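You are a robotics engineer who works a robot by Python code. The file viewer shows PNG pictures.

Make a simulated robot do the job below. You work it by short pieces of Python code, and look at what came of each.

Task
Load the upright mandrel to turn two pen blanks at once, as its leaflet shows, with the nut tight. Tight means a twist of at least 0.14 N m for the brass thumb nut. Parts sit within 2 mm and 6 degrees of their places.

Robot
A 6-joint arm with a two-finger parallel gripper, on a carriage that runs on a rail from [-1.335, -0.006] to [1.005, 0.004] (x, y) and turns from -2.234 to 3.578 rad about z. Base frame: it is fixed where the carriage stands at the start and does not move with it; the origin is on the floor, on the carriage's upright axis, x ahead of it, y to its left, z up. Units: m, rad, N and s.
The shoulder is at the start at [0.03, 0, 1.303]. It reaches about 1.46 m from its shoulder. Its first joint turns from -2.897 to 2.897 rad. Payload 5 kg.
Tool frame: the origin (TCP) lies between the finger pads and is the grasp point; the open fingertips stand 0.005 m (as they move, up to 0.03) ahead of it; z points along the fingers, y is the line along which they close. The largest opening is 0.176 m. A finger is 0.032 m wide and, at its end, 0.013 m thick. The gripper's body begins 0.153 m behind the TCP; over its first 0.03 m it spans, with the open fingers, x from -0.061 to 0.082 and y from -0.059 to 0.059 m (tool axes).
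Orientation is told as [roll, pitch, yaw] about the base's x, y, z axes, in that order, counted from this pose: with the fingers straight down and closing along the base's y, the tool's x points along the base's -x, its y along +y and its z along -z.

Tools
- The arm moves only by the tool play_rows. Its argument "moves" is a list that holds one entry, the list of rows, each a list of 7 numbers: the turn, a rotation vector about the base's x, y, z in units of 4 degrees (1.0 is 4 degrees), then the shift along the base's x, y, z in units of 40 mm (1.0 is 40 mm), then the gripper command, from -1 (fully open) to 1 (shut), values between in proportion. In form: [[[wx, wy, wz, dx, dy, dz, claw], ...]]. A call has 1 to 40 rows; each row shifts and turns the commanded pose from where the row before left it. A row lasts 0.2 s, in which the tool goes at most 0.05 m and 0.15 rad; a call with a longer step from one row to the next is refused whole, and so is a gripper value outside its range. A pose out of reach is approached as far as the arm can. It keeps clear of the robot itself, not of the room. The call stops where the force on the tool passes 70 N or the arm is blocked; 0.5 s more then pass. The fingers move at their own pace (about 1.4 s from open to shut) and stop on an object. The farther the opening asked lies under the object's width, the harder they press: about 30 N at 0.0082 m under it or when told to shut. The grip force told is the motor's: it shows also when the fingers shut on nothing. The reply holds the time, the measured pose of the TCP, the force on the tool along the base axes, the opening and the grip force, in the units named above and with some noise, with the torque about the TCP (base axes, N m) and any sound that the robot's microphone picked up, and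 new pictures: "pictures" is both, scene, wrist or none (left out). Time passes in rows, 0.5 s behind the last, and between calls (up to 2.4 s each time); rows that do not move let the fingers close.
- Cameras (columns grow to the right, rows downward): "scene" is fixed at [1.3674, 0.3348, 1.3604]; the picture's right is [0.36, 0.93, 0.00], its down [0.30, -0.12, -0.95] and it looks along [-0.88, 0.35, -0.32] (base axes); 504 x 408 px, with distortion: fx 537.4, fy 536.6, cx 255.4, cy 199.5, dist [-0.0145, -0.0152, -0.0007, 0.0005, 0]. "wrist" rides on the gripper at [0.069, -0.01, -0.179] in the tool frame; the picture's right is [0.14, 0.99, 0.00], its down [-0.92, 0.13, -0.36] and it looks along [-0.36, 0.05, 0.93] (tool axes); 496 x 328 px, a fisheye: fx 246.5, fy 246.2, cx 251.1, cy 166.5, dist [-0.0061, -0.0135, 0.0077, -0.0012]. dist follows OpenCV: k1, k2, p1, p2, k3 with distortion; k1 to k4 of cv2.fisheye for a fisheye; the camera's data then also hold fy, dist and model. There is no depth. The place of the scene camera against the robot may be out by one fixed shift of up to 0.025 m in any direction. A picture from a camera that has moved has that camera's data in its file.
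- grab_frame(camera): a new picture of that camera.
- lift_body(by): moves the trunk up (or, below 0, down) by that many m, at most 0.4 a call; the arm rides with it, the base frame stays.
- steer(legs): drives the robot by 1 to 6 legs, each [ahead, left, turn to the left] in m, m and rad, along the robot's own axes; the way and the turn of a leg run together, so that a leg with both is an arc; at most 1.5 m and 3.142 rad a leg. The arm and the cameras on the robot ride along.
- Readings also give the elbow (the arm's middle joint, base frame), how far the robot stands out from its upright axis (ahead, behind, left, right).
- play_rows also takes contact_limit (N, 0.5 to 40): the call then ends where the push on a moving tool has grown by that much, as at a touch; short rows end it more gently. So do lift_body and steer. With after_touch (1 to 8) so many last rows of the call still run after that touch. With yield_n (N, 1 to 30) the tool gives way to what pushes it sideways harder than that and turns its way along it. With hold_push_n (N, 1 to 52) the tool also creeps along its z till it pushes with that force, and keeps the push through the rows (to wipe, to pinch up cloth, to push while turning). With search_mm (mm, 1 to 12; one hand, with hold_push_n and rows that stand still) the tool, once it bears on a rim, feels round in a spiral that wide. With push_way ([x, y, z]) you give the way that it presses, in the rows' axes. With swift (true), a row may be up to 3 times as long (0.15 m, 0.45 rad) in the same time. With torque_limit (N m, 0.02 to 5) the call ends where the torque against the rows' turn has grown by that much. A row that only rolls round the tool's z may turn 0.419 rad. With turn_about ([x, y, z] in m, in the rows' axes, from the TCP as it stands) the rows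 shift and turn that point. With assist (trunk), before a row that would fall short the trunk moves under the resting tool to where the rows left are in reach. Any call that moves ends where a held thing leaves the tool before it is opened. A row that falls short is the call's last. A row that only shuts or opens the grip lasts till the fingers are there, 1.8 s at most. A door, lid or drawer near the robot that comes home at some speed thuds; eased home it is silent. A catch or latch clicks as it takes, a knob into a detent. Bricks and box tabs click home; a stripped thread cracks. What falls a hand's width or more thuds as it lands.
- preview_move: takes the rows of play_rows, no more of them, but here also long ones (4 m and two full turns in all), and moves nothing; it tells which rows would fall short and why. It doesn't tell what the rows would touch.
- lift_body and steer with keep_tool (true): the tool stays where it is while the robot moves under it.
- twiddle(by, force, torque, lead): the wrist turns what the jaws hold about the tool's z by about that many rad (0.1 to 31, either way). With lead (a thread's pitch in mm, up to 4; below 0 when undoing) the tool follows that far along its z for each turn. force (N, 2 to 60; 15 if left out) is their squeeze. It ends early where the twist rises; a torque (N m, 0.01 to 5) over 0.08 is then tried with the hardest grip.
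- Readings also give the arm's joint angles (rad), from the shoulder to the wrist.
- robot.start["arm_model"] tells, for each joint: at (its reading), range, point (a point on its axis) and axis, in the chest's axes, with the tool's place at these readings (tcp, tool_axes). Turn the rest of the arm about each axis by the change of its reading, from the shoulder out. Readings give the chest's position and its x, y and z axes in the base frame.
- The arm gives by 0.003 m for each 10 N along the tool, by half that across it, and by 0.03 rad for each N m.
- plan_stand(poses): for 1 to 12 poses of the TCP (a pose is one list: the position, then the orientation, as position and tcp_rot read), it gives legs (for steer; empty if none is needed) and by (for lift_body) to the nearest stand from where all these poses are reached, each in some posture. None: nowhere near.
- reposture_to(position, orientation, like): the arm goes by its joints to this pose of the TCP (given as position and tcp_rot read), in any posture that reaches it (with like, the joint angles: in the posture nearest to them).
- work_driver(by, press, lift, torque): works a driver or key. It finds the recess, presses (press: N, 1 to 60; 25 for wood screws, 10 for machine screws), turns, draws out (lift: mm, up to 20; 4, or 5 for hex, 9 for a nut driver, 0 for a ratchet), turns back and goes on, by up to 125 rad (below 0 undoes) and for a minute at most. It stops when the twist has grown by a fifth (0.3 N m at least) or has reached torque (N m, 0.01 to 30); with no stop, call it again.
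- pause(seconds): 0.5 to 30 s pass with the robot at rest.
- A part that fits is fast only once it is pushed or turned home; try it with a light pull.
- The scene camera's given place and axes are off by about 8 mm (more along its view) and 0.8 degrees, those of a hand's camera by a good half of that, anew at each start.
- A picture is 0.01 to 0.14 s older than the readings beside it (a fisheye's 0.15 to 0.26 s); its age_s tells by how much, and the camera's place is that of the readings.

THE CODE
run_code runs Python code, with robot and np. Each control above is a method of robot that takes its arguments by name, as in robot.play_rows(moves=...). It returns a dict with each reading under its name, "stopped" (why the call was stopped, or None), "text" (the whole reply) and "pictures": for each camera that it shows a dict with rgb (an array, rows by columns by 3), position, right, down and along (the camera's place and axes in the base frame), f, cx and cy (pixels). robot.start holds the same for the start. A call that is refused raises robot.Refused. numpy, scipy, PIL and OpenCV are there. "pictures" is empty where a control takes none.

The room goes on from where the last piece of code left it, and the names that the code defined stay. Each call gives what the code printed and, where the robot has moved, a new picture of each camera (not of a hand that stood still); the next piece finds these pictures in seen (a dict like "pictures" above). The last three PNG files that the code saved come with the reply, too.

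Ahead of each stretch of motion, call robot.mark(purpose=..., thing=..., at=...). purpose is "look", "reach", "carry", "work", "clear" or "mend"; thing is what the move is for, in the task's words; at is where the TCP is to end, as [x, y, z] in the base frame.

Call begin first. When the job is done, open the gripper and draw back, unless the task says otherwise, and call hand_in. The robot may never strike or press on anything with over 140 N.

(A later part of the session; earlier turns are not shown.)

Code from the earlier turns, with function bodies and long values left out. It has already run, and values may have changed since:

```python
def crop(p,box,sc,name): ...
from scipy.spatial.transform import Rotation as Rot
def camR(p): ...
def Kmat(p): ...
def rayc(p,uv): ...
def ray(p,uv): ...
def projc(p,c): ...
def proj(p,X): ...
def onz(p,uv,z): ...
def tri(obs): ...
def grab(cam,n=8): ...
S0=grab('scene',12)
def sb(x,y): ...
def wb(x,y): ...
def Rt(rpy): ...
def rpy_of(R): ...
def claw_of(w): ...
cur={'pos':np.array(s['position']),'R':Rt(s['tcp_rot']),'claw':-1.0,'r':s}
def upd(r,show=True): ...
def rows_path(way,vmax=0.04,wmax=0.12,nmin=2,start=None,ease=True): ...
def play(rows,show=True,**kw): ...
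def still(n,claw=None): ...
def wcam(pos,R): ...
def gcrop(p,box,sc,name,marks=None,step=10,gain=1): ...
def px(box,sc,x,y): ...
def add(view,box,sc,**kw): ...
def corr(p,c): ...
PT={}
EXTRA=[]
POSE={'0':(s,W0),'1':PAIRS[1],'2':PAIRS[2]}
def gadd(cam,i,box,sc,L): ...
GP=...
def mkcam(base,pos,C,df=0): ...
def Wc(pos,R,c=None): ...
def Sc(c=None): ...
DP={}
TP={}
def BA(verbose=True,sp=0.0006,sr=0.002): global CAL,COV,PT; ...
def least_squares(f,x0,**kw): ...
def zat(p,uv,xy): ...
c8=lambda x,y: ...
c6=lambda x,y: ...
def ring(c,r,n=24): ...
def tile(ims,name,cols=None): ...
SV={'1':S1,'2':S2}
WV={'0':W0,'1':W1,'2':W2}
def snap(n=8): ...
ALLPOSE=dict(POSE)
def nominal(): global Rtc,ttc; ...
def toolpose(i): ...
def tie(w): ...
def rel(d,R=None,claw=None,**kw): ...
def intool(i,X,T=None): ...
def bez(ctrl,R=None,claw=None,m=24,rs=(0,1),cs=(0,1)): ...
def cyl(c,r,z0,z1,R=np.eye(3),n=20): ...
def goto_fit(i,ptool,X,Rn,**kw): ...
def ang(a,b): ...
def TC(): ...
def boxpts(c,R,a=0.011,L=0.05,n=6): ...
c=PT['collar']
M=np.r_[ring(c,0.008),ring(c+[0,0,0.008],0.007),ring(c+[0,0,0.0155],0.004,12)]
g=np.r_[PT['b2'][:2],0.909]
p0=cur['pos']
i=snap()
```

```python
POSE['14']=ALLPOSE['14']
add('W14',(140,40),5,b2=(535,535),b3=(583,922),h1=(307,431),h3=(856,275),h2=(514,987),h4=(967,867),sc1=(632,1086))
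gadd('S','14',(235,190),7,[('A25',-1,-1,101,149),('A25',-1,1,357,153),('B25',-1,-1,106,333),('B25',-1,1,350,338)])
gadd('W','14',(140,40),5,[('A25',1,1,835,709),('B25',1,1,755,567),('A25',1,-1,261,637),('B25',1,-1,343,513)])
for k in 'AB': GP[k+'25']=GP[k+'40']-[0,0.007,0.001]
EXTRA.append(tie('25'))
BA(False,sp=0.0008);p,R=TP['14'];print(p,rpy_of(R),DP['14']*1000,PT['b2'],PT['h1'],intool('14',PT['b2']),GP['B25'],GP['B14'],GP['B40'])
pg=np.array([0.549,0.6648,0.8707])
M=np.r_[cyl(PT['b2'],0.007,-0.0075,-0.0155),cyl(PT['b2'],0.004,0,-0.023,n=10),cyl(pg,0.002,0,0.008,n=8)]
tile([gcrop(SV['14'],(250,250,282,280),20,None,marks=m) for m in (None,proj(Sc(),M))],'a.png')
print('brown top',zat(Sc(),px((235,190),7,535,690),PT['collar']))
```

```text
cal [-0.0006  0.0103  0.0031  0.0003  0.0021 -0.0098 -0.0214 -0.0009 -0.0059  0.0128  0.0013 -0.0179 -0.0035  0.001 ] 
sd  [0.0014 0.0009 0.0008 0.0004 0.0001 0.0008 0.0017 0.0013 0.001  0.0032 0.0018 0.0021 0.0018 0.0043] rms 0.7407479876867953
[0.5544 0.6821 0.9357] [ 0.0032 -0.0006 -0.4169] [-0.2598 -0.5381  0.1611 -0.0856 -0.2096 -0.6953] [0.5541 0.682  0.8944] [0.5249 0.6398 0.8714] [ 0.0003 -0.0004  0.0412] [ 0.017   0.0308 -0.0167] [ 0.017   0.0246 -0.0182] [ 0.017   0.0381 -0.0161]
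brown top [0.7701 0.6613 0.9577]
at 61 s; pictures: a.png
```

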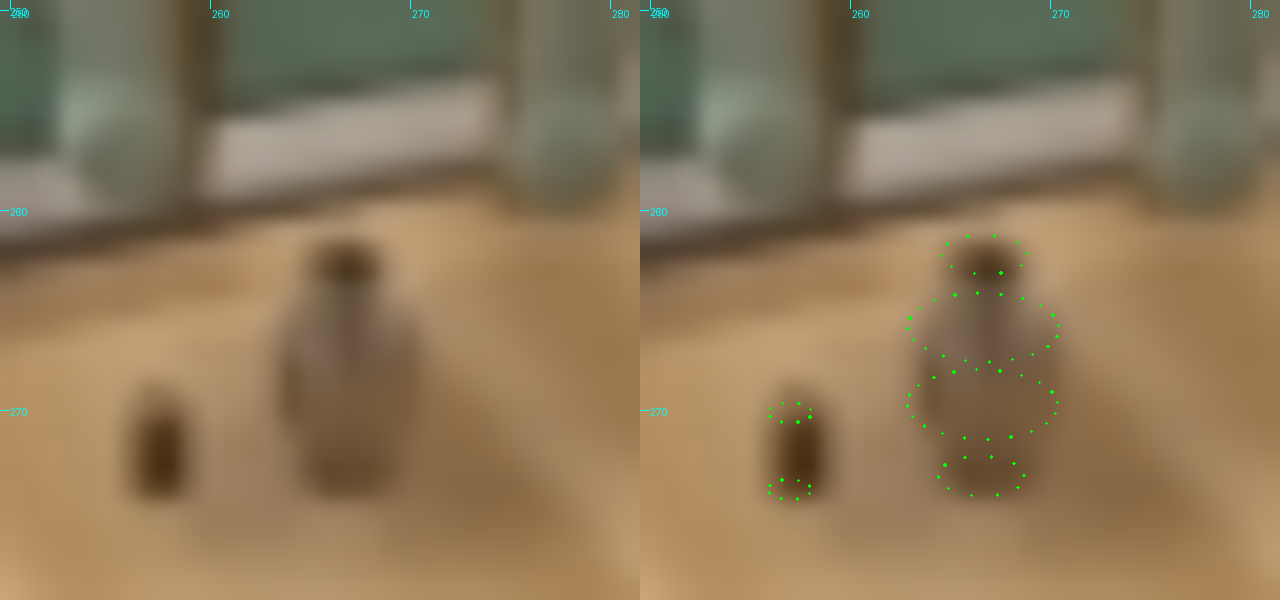

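```python
p,R=TP['14']
rows=rows_path([(np.r_[PT['b2'][:2],0.922],Rt([0.001,0,-0.417]),claw_of(0.02)),(np.r_[PT['b2'][:2],0.9096],None,None)],start=(p,R,cur['claw']),vmax=0.005)
r=play(rows,contact_limit=3.5)
if not r['stopped']: r=play(still(2,1.0))
i=snap()
tile([gcrop(WV[i],(226,126,270,176),14,None,gain=1.8),gcrop(SV[i],(245,235,289,285),14,None,gain=1.2)],'b.png')
```

```text
t: 63.3
position: [0.5544, 0.6814, 0.9107]
tcp_rot: [0.001, -0.001, -0.415]
ft_force: [0.1, 0.2, 0.5]
moment: [0.01, 0.02, -0.01]
width: 0.0214
grip_force: 0.1
joint angles: [-0.915, 0.998, 0.0, 1.581, 0.002, 0.56, 1.33]
joints allow a turn about the tool's z of: [1.571, -4.363]
chest position: [0.0007, -0.0004, 1.3024]
stopped in row 8: the force on the tool changed by as much as was asked; the commanded pose now lies on the row's line, as far along as the tool got
snap 15 [0.5548 0.6826 0.9099] [ 0.0032  0.0005 -0.4159]
at 63 s; pictures: scene, wrist, b.png
```

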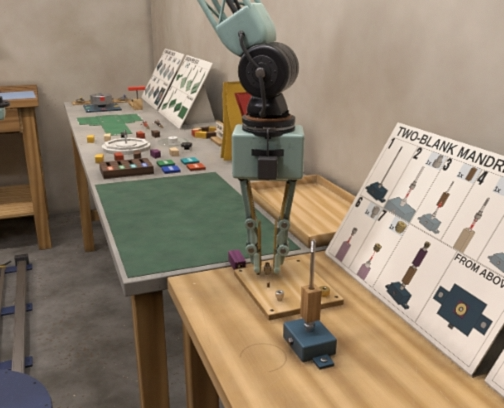

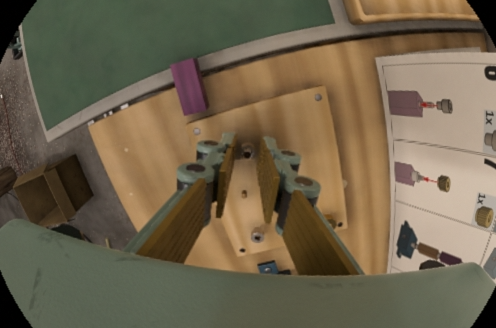

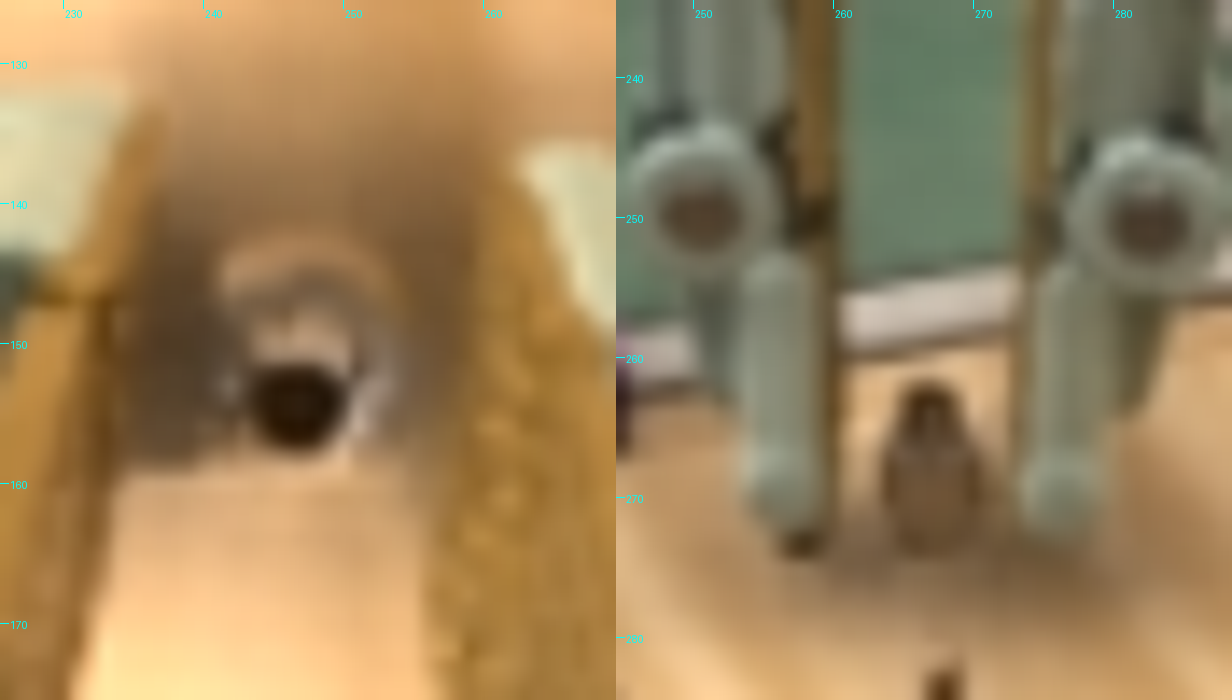

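```python
r=play(still(2,1.0))
i=snap()
tile([gcrop(WV[i],(226,126,270,176),14,None,gain=1.8),gcrop(SV[i],(245,235,289,285),14,None,gain=1.2)],'b.png')
```

```text
t: 64.2
position: [0.5544, 0.6814, 0.9107]
tcp_rot: [0.001, -0.001, -0.415]
ft_force: [-0.6, 0.9, -0.9]
mean force: [-0.13, -0.18, 0.3]
moment: [0.01, -0.01, -0.02]
width: 0.0138
grip_force: 29.0
joint angles: [-0.915, 0.998, 0.0, 1.581, 0.002, 0.56, 1.33]
joints allow a turn about the tool's z of: [1.571, -4.363]
chest position: [0.0007, -0.0004, 1.3024]
snap 16 [0.5548 0.6825 0.91  ] [ 0.0031  0.0005 -0.4159]
at 64 s; pictures: scene, wrist, b.png
```

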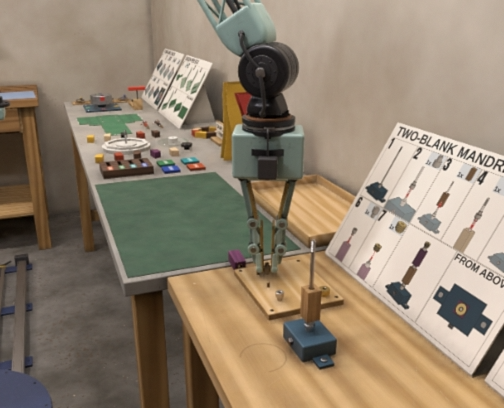

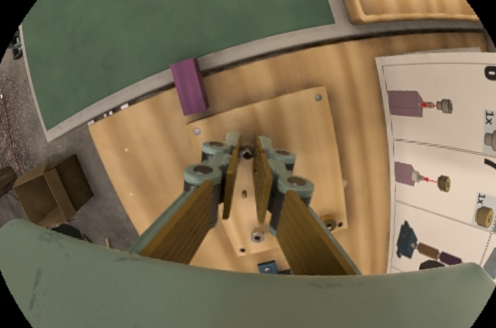

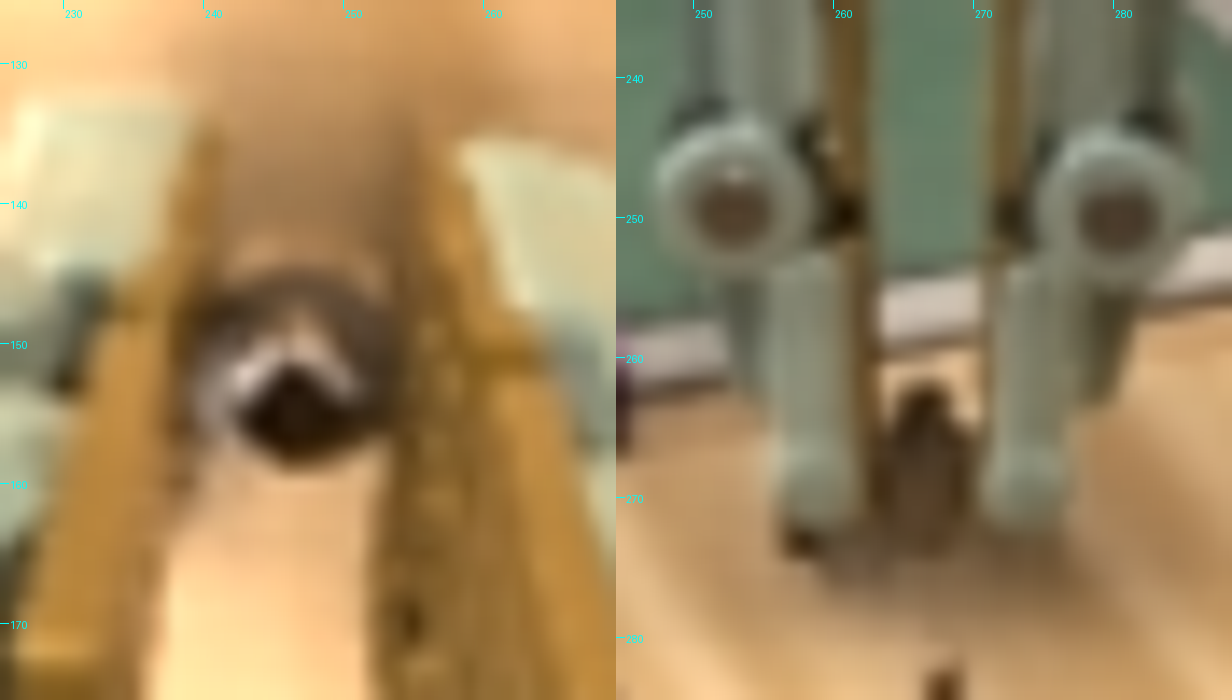

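```python
top=onz(TC(),px((226,126),14,296,408),0.9103-PT['b2'][2]);print(top)
bt=np.r_[top[0],0,top[2]+0.0235];Rn=Rt([0,0,-0.43]);tip=PT['tip'].copy()
h=tip+[0,0,0.010]-Rn@bt
robot.mark(purpose="carry",thing="middle bushing",at=[*map(float,h[:2]),0.989])
p0=cur['pos']
r=play(rows_path(bez([p0+[0,0,0.06],p0+[0,0,0.14],(0.68,0.67,1.12),h],R=Rn,rs=(0.2,0.9)),vmax=0.032))
i=snap()
gcrop(WV[i],(170,0,370,200),5,'a.png',marks=proj(Wc(*toolpose(i)),list(PT.values())))
gcrop(SV[i],(270,145,360,265),9,'b.png',marks=proj(Sc(),list(PT.values())))
```

```text
[ 0.0002 -0.0001  0.0159]
t: 67.3
position: [0.7678, 0.6606, 1.0831]
tcp_rot: [-0.006, 0.002, -0.431]
ft_force: [-0.9, -0.2, 0.4]
moment: [0.03, 0.01, 0.0]
width: 0.0138
grip_force: 29.0
joint angles: [-0.73, 0.988, 0.0, 1.129, 0.002, 1.03, 1.159]
joints allow a turn about the tool's z of: [1.745, -4.189]
chest position: [0.0004, -0.0005, 1.3024]
snap 17 [0.7683 0.6609 1.0829] [-0.0032  0.0032 -0.4318]
at 67 s; pictures: scene, wrist, a.png, b.png
```

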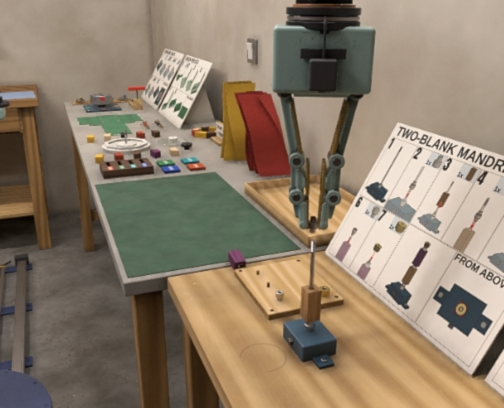

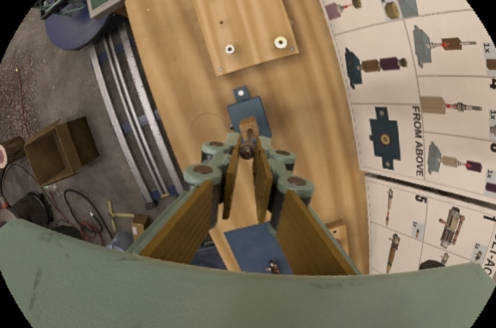

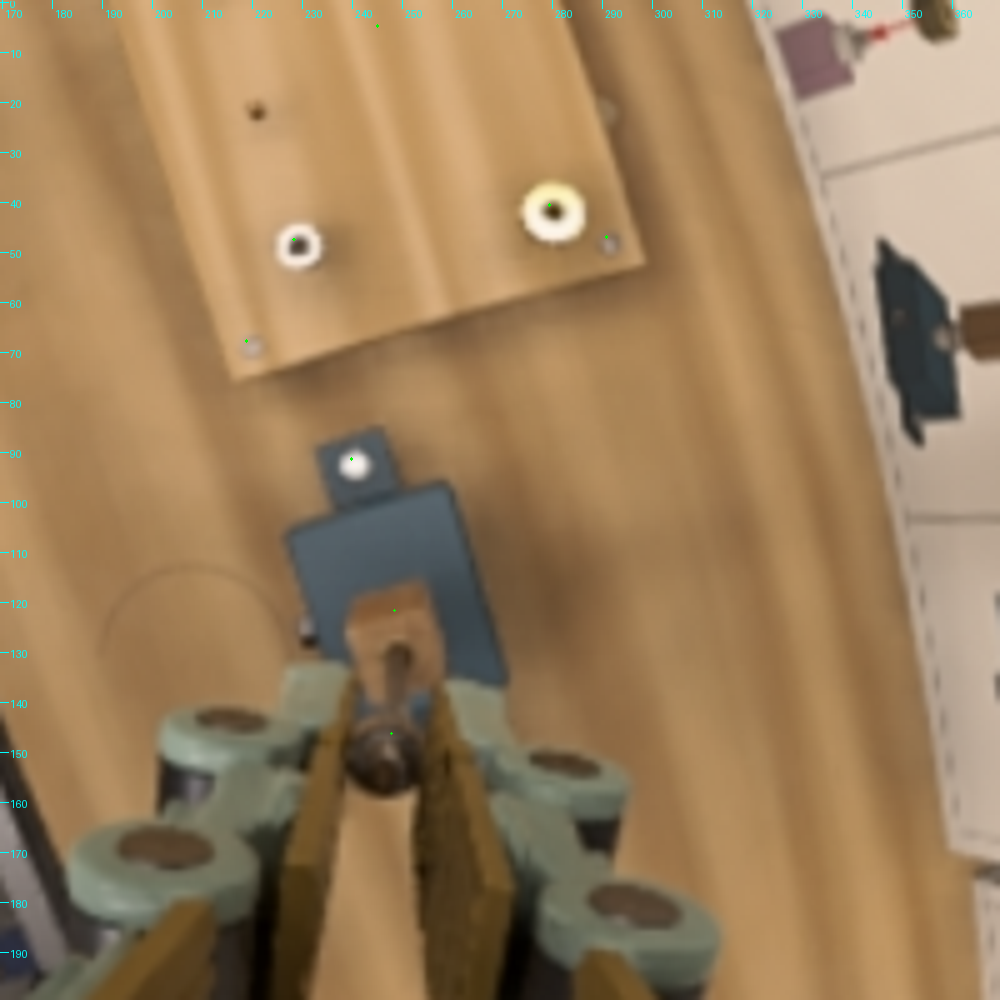

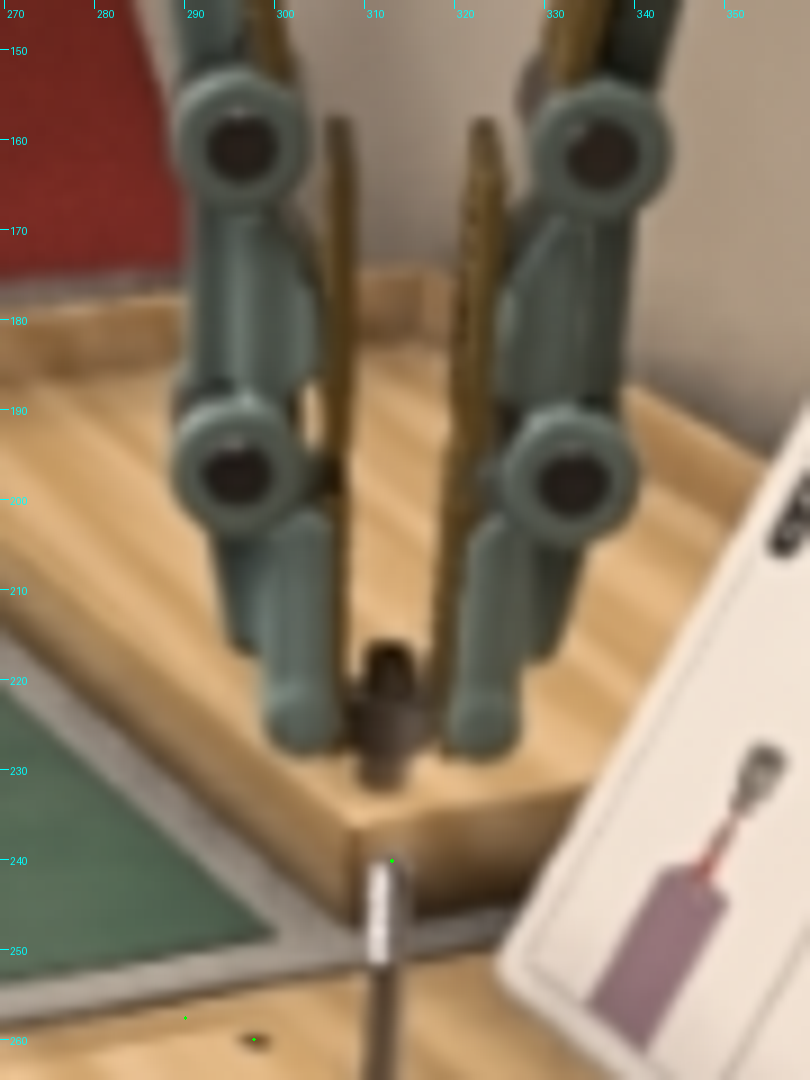

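```python
POSE['17']=ALLPOSE['17']
add('W17',(170,0),5,b3=(299,246),nut=(554,211),h2=(251,347),h4=(609,244),sc1=(354,465))
gadd('S','17',(270,145),9,[('A14',-1,-1,241,148),('A14',-1,1,602,157),('B14',-1,-1,238,472),('B14',-1,1,572,483)])
BA(False,sp=0.0008);p,R=TP['17'];print(p,rpy_of(R),DP['17']*1000,PT['tip'],intool('17',PT['tip']),intool('5',PT['tip']),intool('4',PT['b1']))
top=onz(TC(),px((226,126),14,296,408),0.0159);print(top)
B=p+R@top
M=np.r_[cyl(B,0.007,-0.0075,-0.0155),cyl(B,0.004,0,-0.023,n=12),cyl(PT['tip'],0.0031,0,-0.017,n=12),ring(np.r_[PT['collar'][:2],0.9575],0.0038)]
tile([gcrop(WV['17'],(228,112,268,168),18,None,marks=proj(Wc(p,R),M),gain=1.4),gcrop(SV['17'],(295,205,335,261),18,None,marks=proj(Sc(),M),gain=1.1)],'a.png')
```

```text
cal [-0.0005  0.0099  0.0029  0.0003  0.002  -0.0098 -0.0212 -0.0008 -0.0057  0.0129  0.0011 -0.018  -0.004   0.0007] 
sd  [0.0014 0.0008 0.0008 0.0004 0.0001 0.0008 0.0017 0.0013 0.0009 0.0031 0.0017 0.0021 0.0018 0.0042] rms 0.7350879893850603
[0.7669 0.6607 1.0836] [-0.0059  0.0048 -0.4304] [-0.9552  0.1249  0.6231 -1.3234  2.7005  1.359 ] [0.7703 0.661  1.0337] [-0.0032  0.002   0.0499] [-0.0027  0.0002  0.0414] [-0.0025 -0.0004  0.0145]
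[ 0.0002 -0.0001  0.0159]
at 67 s; pictures: a.png
```

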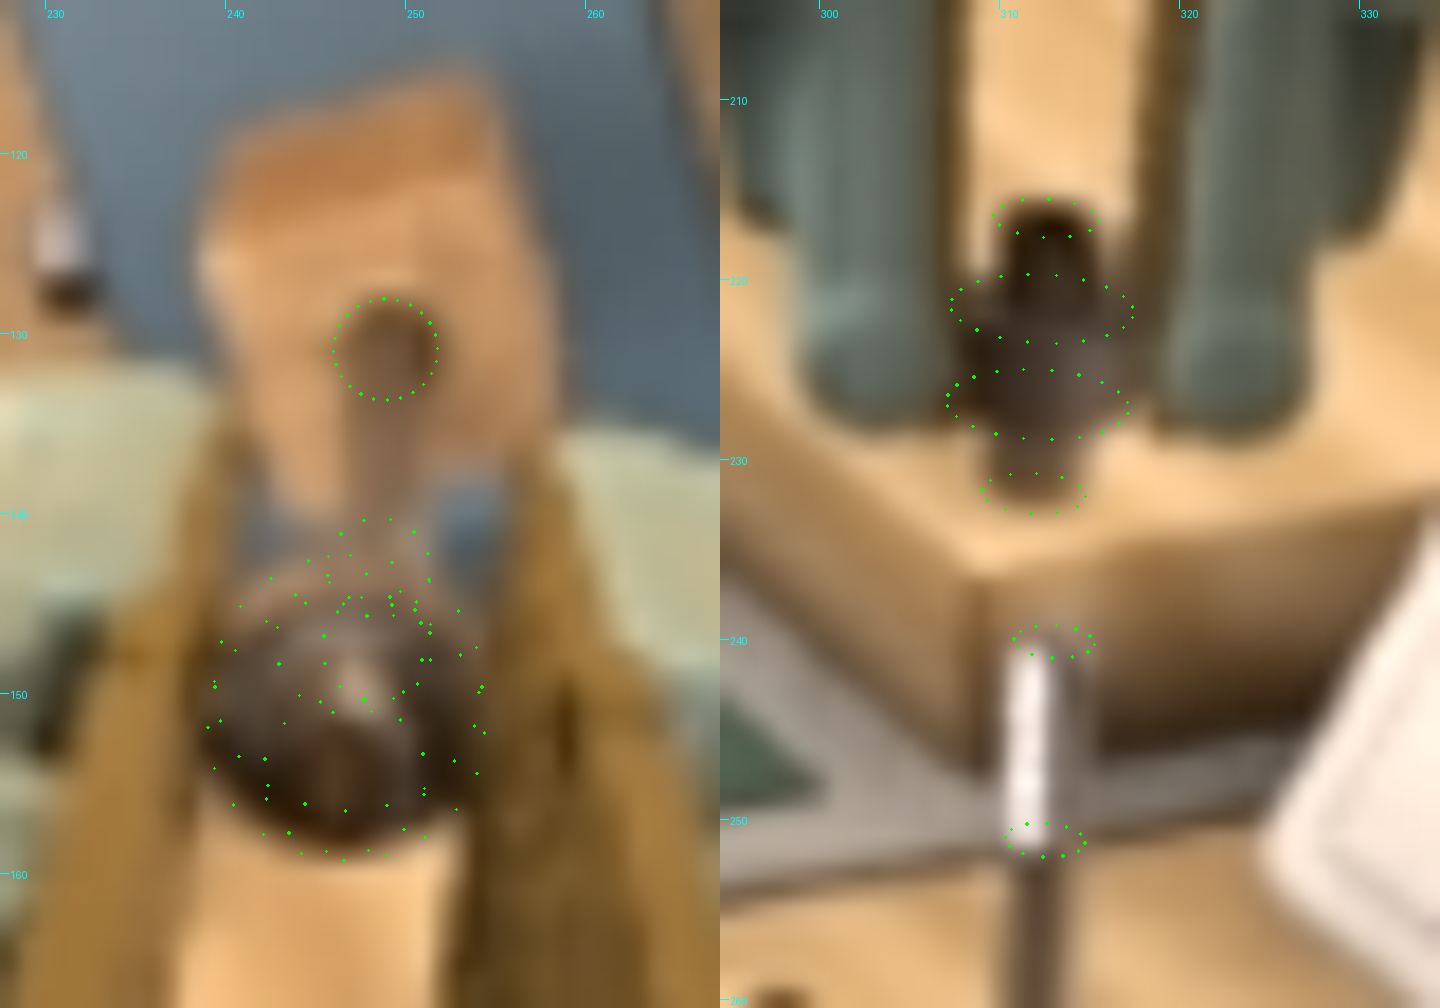

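```python
bt=np.array([0.0002,0,0.039]);tip=PT['tip'].copy()
r=play(goto_fit('17',bt,[tip+[-0.001,0.0002,0.003]],Rt([-0.002,0.002,-0.43]),vmax=0.004))
i=snap()
gcrop(WV[i],(200,20,310,170),7,'a.png',marks=proj(Wc(*toolpose(i)),list(PT.values())))
gcrop(SV[i],(270,145,360,265),9,'b.png',marks=proj(Sc(),list(PT.values())))
```

```text
t: 68.6
position: [0.7721, 0.6598, 1.0752]
tcp_rot: [0.003, -0.003, -0.431]
ft_force: [0.1, -0.4, -0.4]
moment: [-0.06, -0.02, 0.0]
width: 0.0138
grip_force: 29.6
joint angles: [-0.728, 0.995, 0.0, 1.133, -0.003, 1.012, 1.162]
joints allow a turn about the tool's z of: [1.745, -4.189]
chest position: [0.0008, -0.0003, 1.3023]
snap 18 [0.7725 0.6604 1.0749] [ 0.0012 -0.006  -0.4315]
at 69 s; pictures: scene, wrist, a.png, b.png
```

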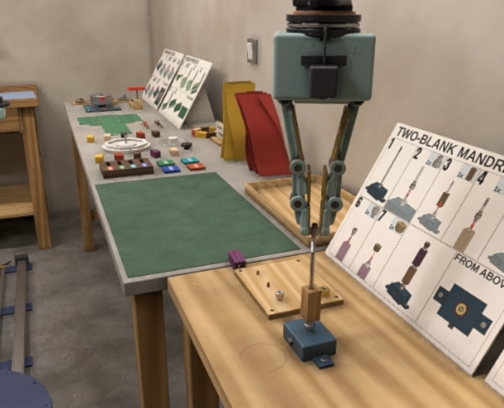

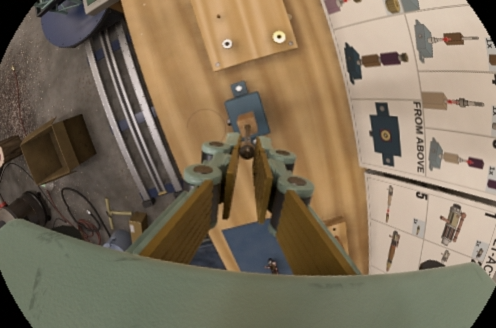

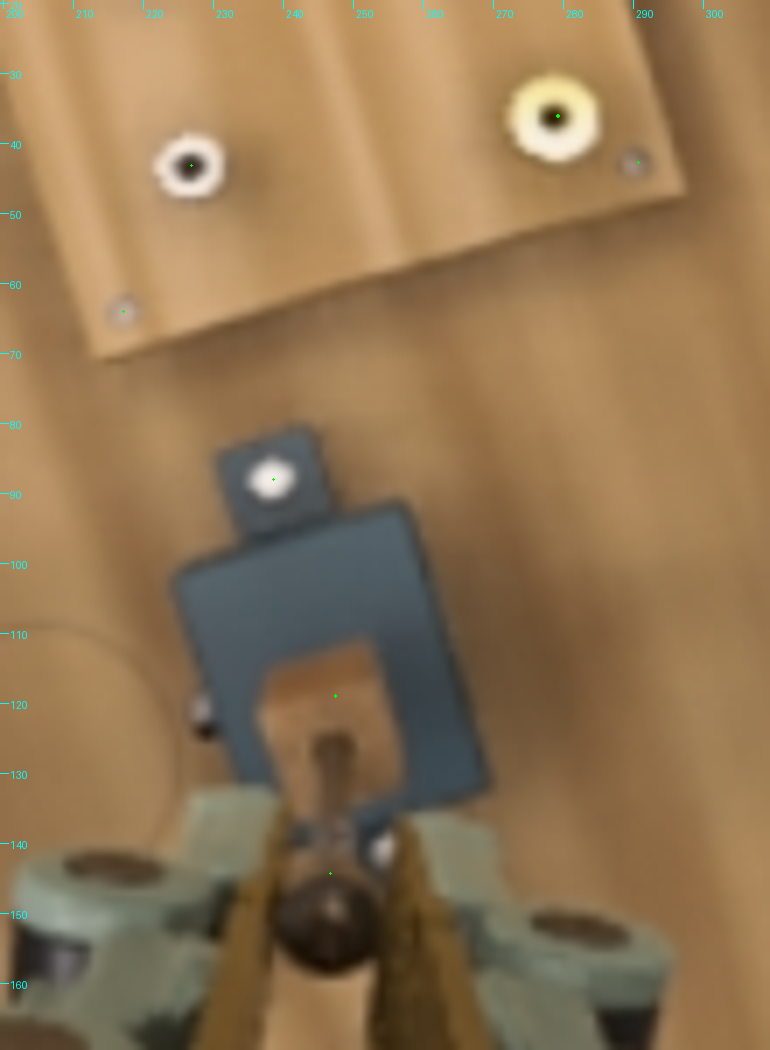

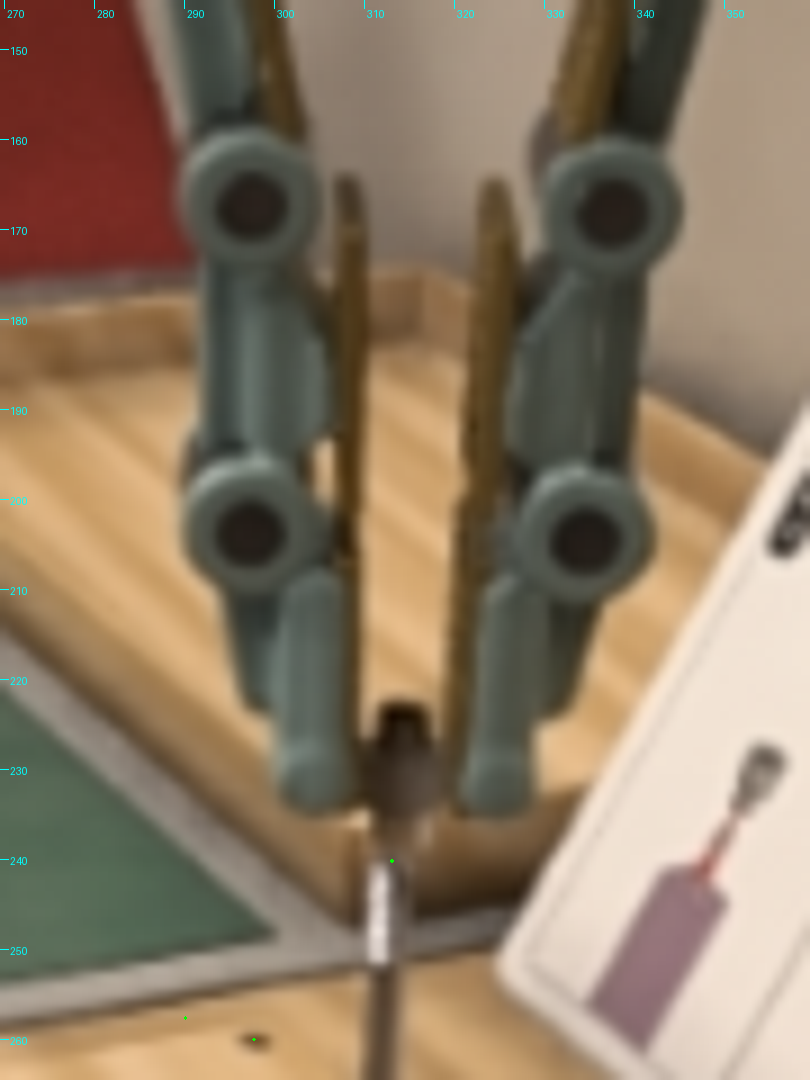

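```python
POSE['18']=ALLPOSE['18']
add('W18',(200,20),7,b3=(191,166),nut=(554,117),h2=(123,313),h4=(635,163),sc1=(271,479))
gadd('S','18',(270,145),9,[('A14',-1,-1,251,205),('A14',-1,1,612,213),('B14',-1,-1,250,532),('B14',-1,1,584,540)])
BA(False,sp=0.0008);p,R=TP['18'];print(p,rpy_of(R),DP['18']*1000,PT['tip'],intool('18',PT['tip']), PT['tip']-(p+R@bt))
B=p+R@top
M=np.r_[cyl(B,0.007,-0.0075,-0.0155),cyl(B,0.004,0,-0.023,n=12),cyl(PT['tip'],0.0031,0,-0.017,n=12),ring(np.r_[PT['collar'][:2],0.9575],0.0038)]
tile([gcrop(WV['18'],(228,112,268,168),18,None,marks=proj(Wc(p,R),M),gain=1.4),gcrop(SV['18'],(295,205,335,261),18,None,marks=proj(Sc(),M),gain=1.1)],'a.png')
```

```text
cal [-0.0003  0.01    0.0029  0.0003  0.002  -0.0099 -0.0209 -0.0009 -0.0057  0.0133  0.001  -0.0182 -0.0039  0.0011] 
sd  [0.0014 0.0008 0.0008 0.0004 0.0001 0.0008 0.0016 0.0012 0.0009 0.0031 0.0017 0.002  0.0017 0.0042] rms 0.7263448928308517
[0.7724 0.6605 1.076 ] [ 0.0025 -0.0058 -0.4323] [-0.165  -0.0794  1.0356  1.1036 -0.465  -0.8853] [0.7703 0.661  1.0335] [ 0.0023 -0.0006  0.0424] [-0.0021  0.0004 -0.0034]
at 69 s; pictures: a.png
```

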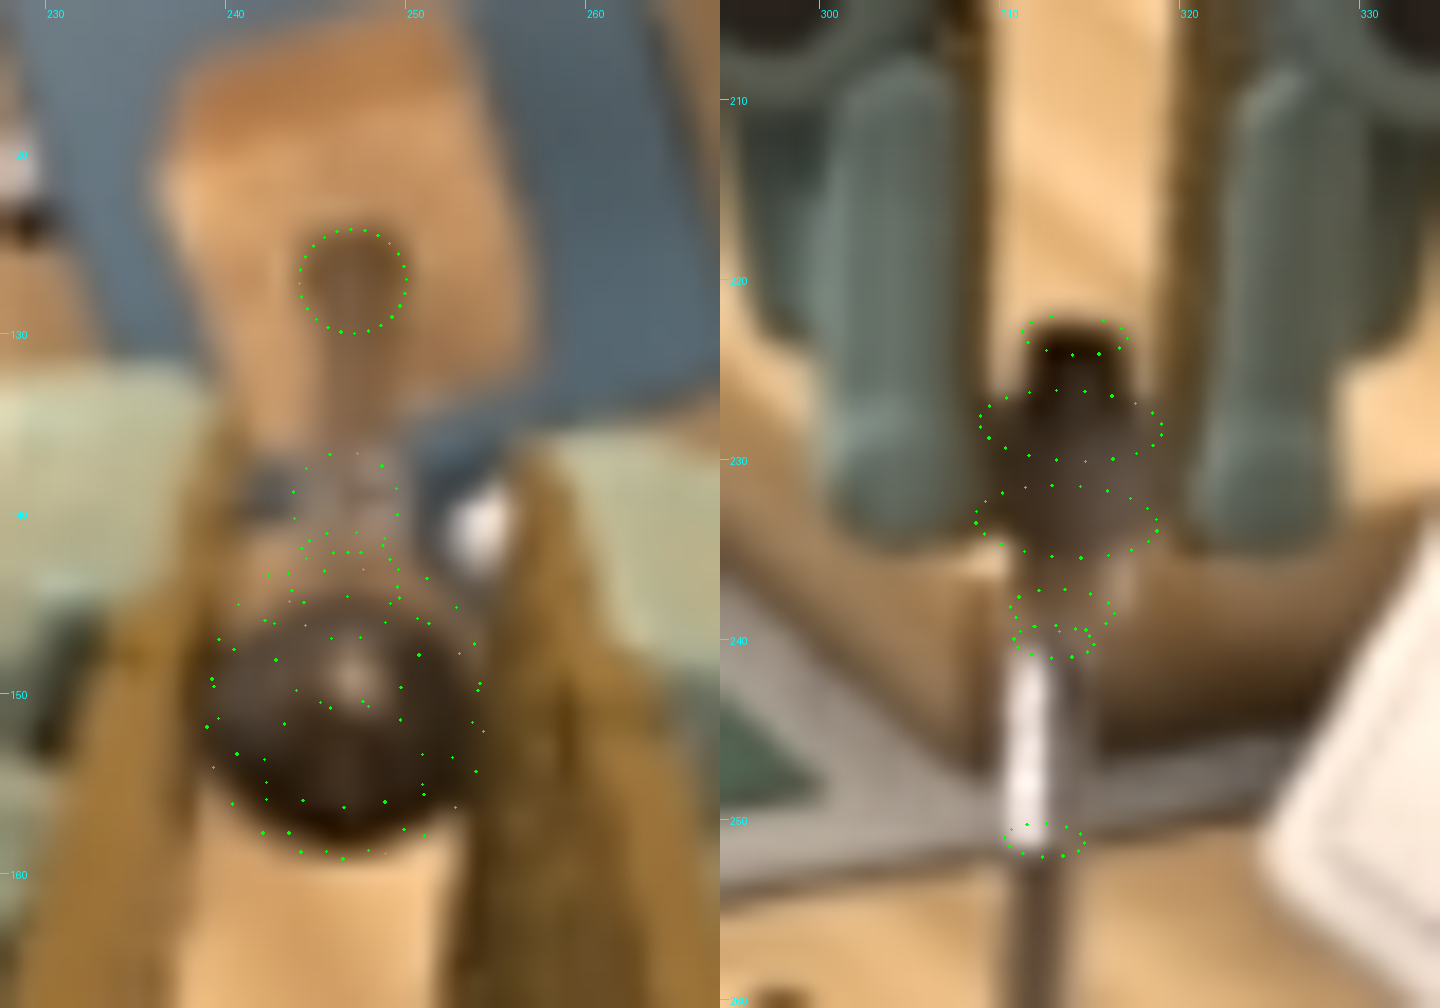

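```python
CMD={'p':TP['18'][0].copy(),'R':TP['18'][1].copy()}
def play(rows,show=True,**kw):
    r=robot.play_rows(moves=[rows],**kw);cur['claw']=rows[-1][6];upd(r,show)
    for w in rows:
        CMD['p']=CMD['p']+np.array(w[3:6])*0.04;CMD['R']=Rot.from_rotvec(np.array(w[:3])*np.radians(4)).as_matrix()@CMD['R']
    if r['stopped'] or 'hold_push_n' in kw: CMD['p'][2]=cur['pos'][2]
    if show: print('cmd',CMD['p'],rpy_of(CMD['R']))
    return r
rows=rows_path([(cur['pos']+[-0.0021,0.0004,-0.0015],None,None),(cur['pos']+[-0.0021,0.0004,-0.018],None,None)],vmax=0.0018)
r=play(rows+still(2),contact_limit=4)
```

```text
t: 72.1
position: [0.77, 0.6618, 1.0586]
tcp_rot: [-0.004, -0.004, -0.431]
ft_force: [1.2, -1.3, -0.1]
mean force: [-1.9, -3.72, 0.4]
moment: [-0.06, 0.01, -0.02]
width: 0.0138
grip_force: 30.0
joint angles: [-0.731, 1.011, 0.0, 1.136, -0.007, 0.997, 1.166]
joints allow a turn about the tool's z of: [1.745, -4.189]
chest position: [0.0007, -0.0004, 1.3024]
stopped in row 15: the force on the tool changed by as much as was asked; the commanded pose now lies on the row's line, as far along as the tool got
cmd [0.7703 0.6609 1.0586] [ 0.0025 -0.0058 -0.4323]
at 72 s; pictures: scene, wrist
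```

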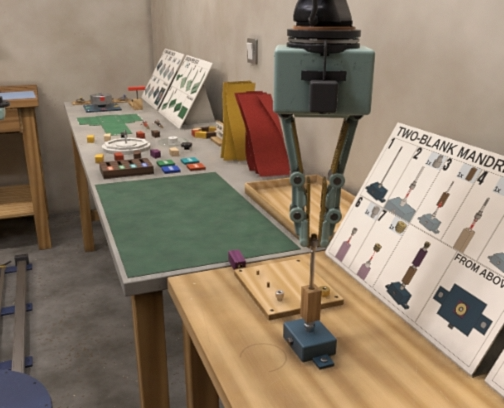

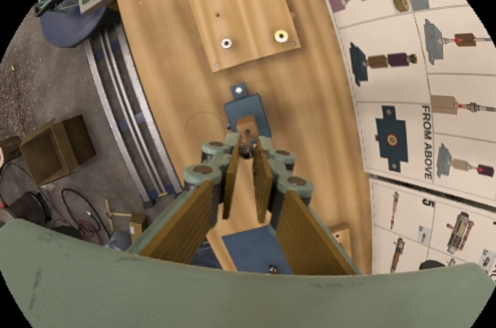

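```python
rows=rel([-0.0001,-0.0003,-0.004],vmax=0.003,ease=False)+rel([0,0,-0.054],vmax=0.005,ease=False)+rel([0,0,-0.0135],vmax=0.0015,ease=False)
r=play(rows,contact_limit=7)
i=snap()
zs=np.arange(0.9575,0.99,0.004)
tile([gcrop(WV[i],(218,122,278,198),10,None,gain=1.5),gcrop(SV[i],(280,230,340,306),10,None,gain=1.3,marks=proj(Sc(),[np.r_[PT['collar'][:2],z] for z in zs]))],'a.png')
```

```text
t: 75.3
position: [0.7705, 0.6612, 1.0067]
tcp_rot: [-0.003, -0.001, -0.43]
ft_force: [-1.4, 1.0, -0.5]
moment: [-0.01, 0.14, -0.03]
width: 0.0138
grip_force: 29.2
joint angles: [-0.73, 1.058, 0.0, 1.148, -0.005, 0.937, 1.164]
joints allow a turn about the tool's z of: [1.745, -4.189]
chest position: [0.0008, -0.0003, 1.3023]
stopped in row 14: the force on the tool changed by as much as was asked; the commanded pose now lies on the row's line, as far along as the tool got
cmd [0.7702 0.6606 1.0067] [ 0.0025 -0.0058 -0.4323]
snap 19 [0.772  0.6614 1.0059] [-0.0029 -0.0019 -0.4293]
at 75 s; pictures: scene, wrist, a.png
```

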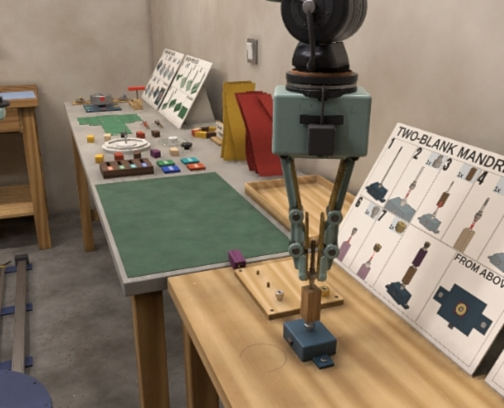

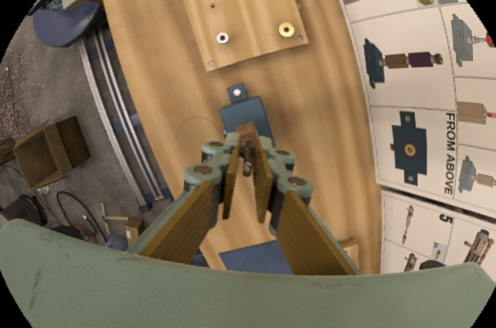

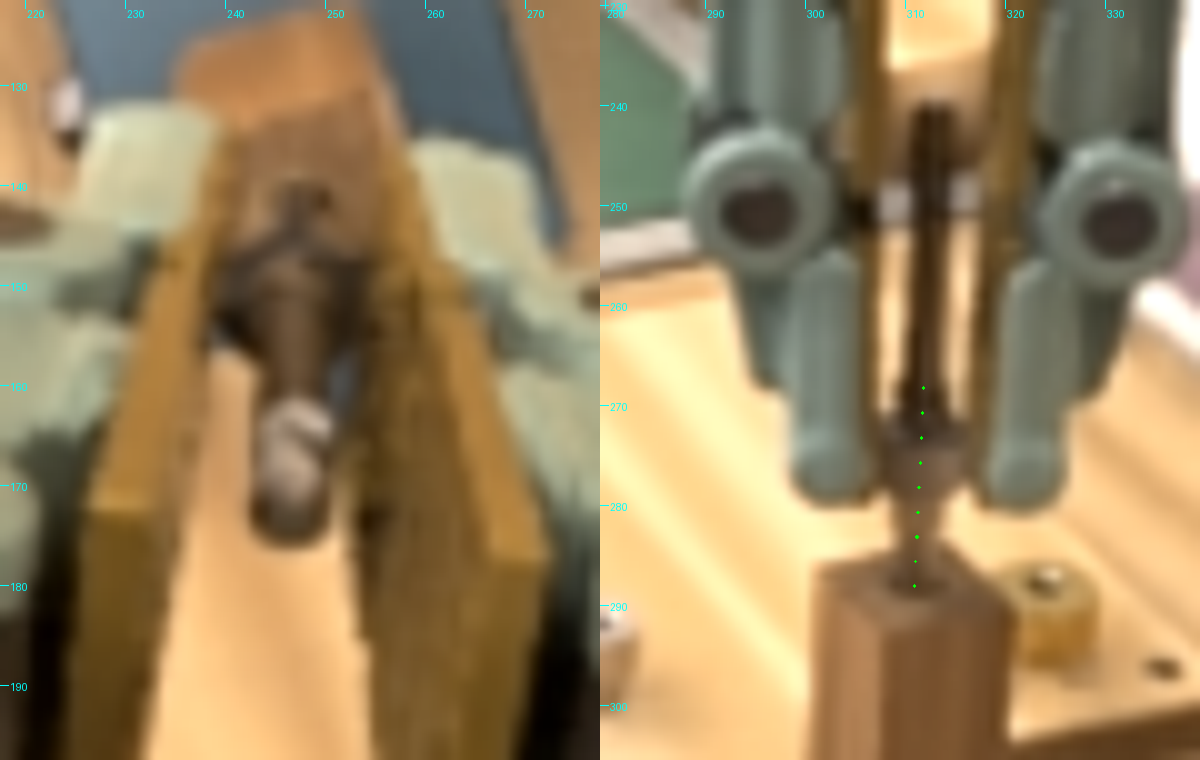

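```python
rows=rel([-0.0005,0.0001,-0.003],vmax=0.0015,ease=False)+rel([0,0,-0.0165],vmax=0.0015,ease=False)
r=play(rows+still(2),contact_limit=9)
i=snap()
tile([gcrop(WV[i],(218,122,278,198),10,None,gain=1.5),gcrop(SV[i],(280,230,340,306),10,None,gain=1.3,marks=proj(Sc(),[np.r_[PT['collar'][:2],z] for z in zs]))],'a.png')
```

```text
t: 78.8
position: [0.77, 0.6607, 0.9901]
tcp_rot: [-0.003, -0.003, -0.43]
ft_force: [0.0, 0.4, 4.1]
mean force: [0.12, -0.19, 4.28]
moment: [-0.02, 0.0, 0.0]
width: 0.0138
grip_force: 29.9
joint angles: [-0.731, 1.073, 0.0, 1.15, -0.007, 0.918, 1.166]
joints allow a turn about the tool's z of: [1.745, -4.189]
chest position: [0.0005, -0.0006, 1.3024]
cmd [0.7697 0.6607 0.9872] [ 0.0025 -0.0058 -0.4323]
snap 20 [0.771  0.6607 0.9909] [-0.0026 -0.0048 -0.4322]
at 79 s; pictures: scene, wrist, a.png
```

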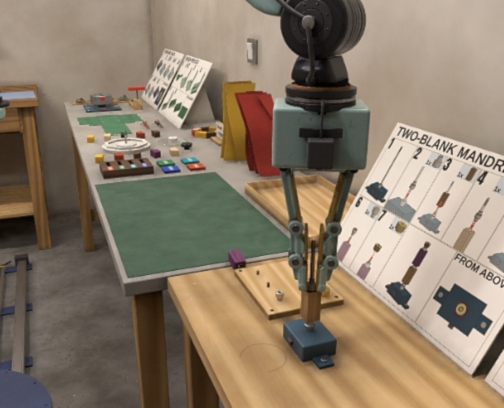

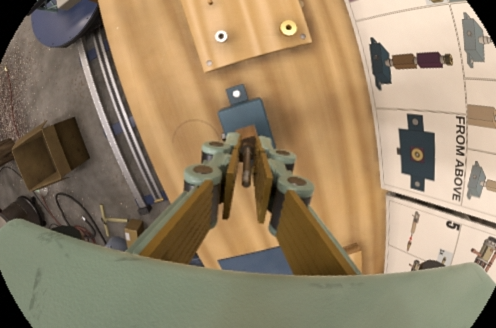

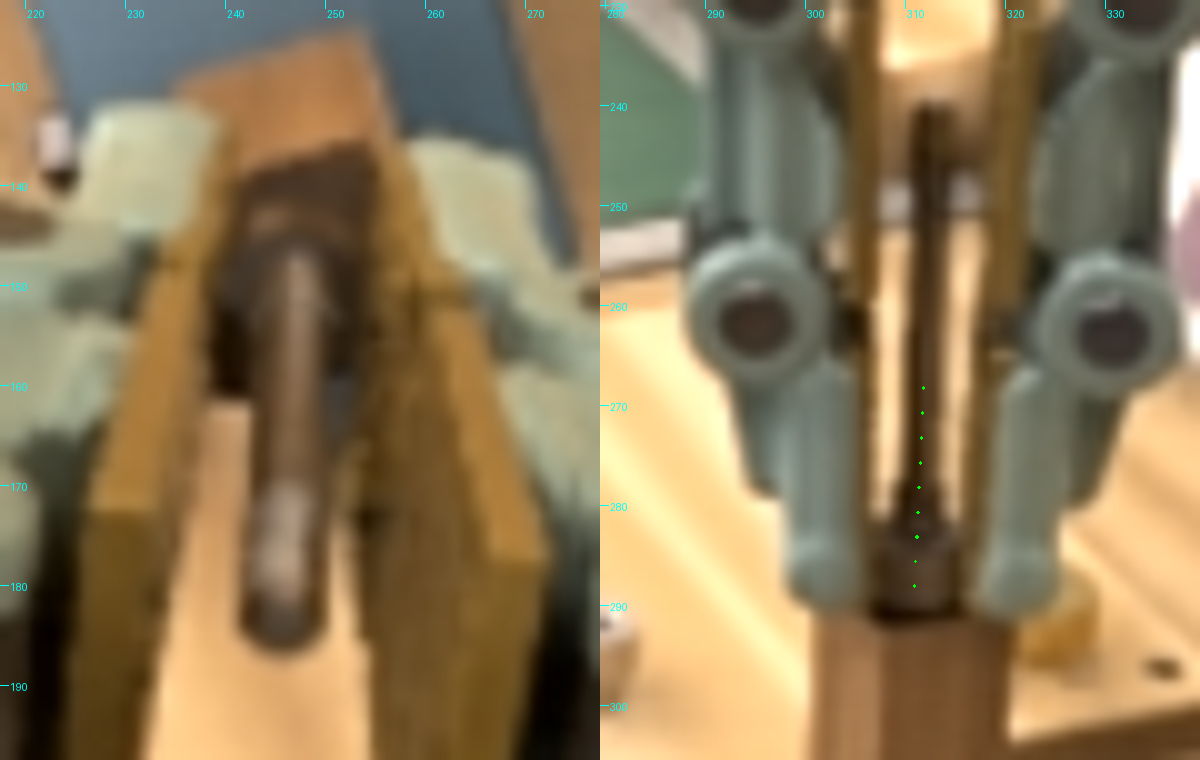

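```python
tile([gcrop(WV['14'],(165,50,225,125),9,None,gain=1.4),gcrop(WV['8'],(132,25,192,100),9,None,gain=1.4),gcrop(S0,(222,243,252,280),18,None,gain=1.4),gcrop(WV['2'],(265,5,325,80),9,None,gain=1.4)],'a.png',2)
```

```text
at 79 s; pictures: a.png
```

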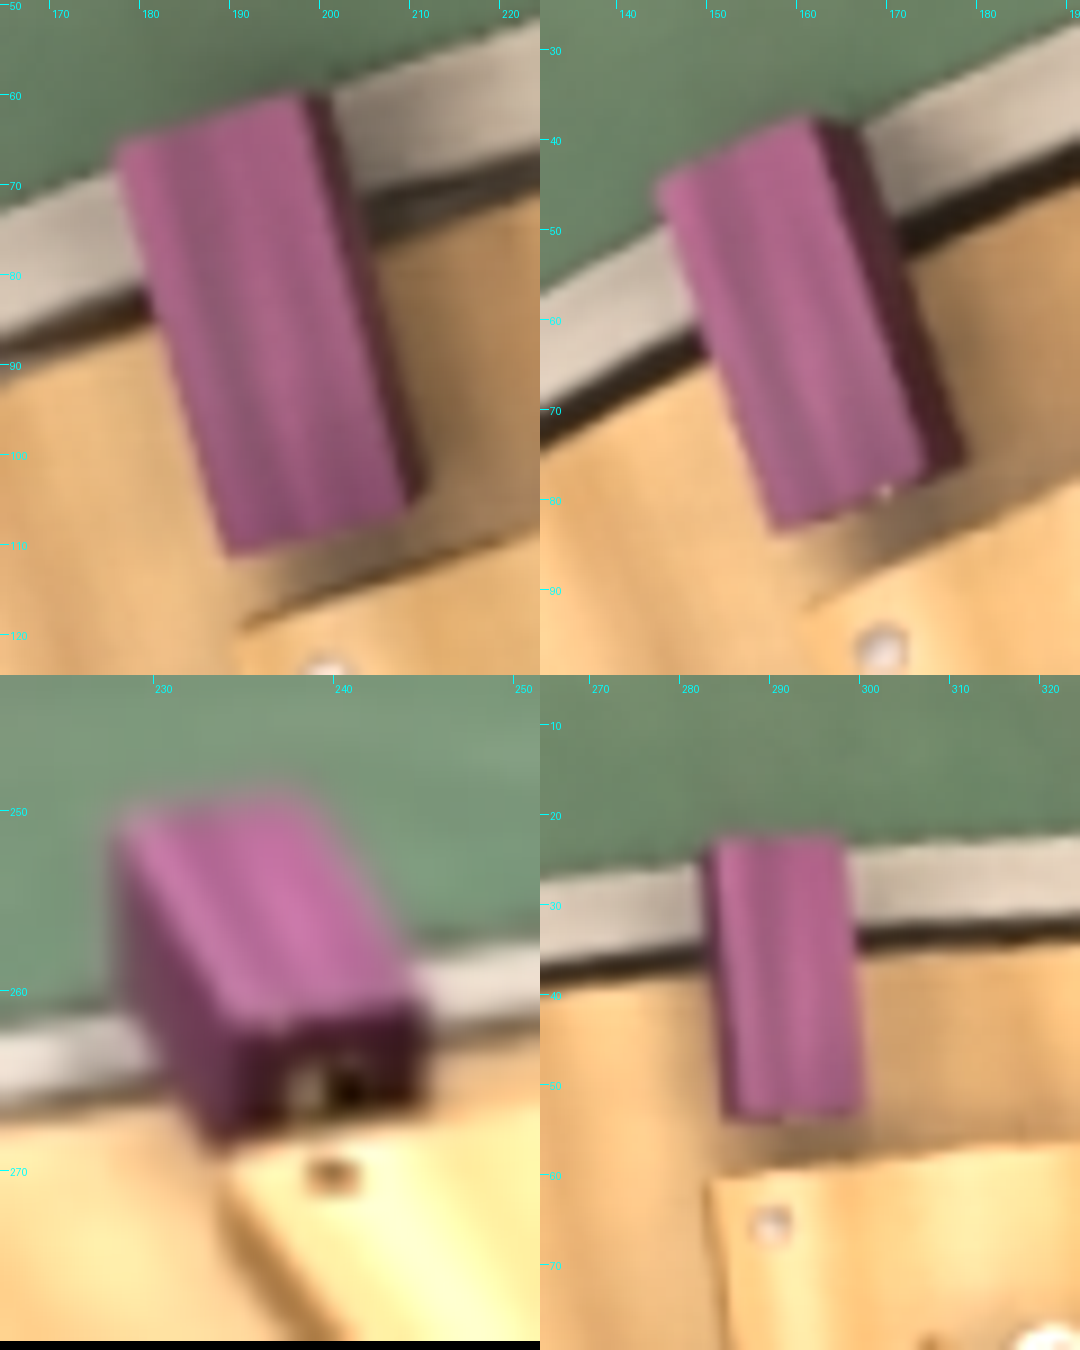

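```python
cs={'14':[px((165,50),9,*u) for u in [(112,147),(299,89),(409,509),(229,562)]],
'8':[px((132,25),9,u[0]-540,u[1]) for u in [(654,181),(806,111),(928,476),(775,538)]],
'2':[px((265,5),9,u[0]-540,u[1]-675) for u in [(716,838),(846,835),(868,1111),(738,1118)]],
'S':[px((222,243),18,u[0],u[1]-675) for u in [(108,812),(302,785),(428,1000),(228,1030)]]}
Q=[]
for k in range(4):
    X,e=tri([(Sc() if v=='S' else Wc(*TP[v]),cs[v][k]) for v in cs]);Q.append(X);print(X,e)
Q=np.array(Q);print(Q.mean(0),[ang(Q[k],Q[(k+1)%4]) for k in range(4)],PT['spot'],PT['spot2'])
C14=Wc(*TP['14'])
print('bench edge',onz(C14,px((165,50),9,155,325),0.86),onz(C14,px((165,50),9,380,250),0.86),'board',onz(C14,px((165,50),9,240,632),0.871))
# neighbour table corner height
print(tri([(Wc(*TP['1']),(206,82)),(Wc(*TP['0']),(242.5,103)),(Sc(),(124.5,284)),(Wc(*TP['14']),(59,136))]))
```

```text
[0.4568 0.6382 0.8834] [array([-0.3, -0.4]), array([0. , 0.2]), array([-0.2,  0.1]), array([ 0.2, -0. ])]
[0.4581 0.6601 0.8838] [array([-0.2, -0.2]), array([0.3, 0.1]), array([-0.2,  0. ]), array([ 0.1, -0.1])]
[0.5071 0.657  0.8805] [array([-0.2,  0.1]), array([ 0.2, -0.3]), array([-0.2,  0.1]), array([ 0.1, -0.1])]
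[0.506  0.6351 0.8801] [array([-0.6, -0.2]), array([0., 0.]), array([0.1, 0.1]), array([0.2, 0. ])]
[0.482  0.6476 0.882 ] [(np.float64(86.5), np.float64(22.0)), (np.float64(-3.6), np.float64(49.1)), (np.float64(-92.7), np.float64(22.0)), (np.float64(176.3), np.float64(49.4))] [0.521  0.5506 0.8596] [0.5728 0.5309 0.8601]
bench edge [0.4771 0.6306 0.86  ] [0.4774 0.6596 0.86  ] board [0.5155 0.6316 0.871 ]
(array([0.4718, 0.4305, 0.8563]), [array([-0.1,  0.1]), array([ 0.2, -0.5]), array([-0.6, -0.5]), array([1.1, 0.8])])
at 79 s; pictures: none, as the robot has not moved
```

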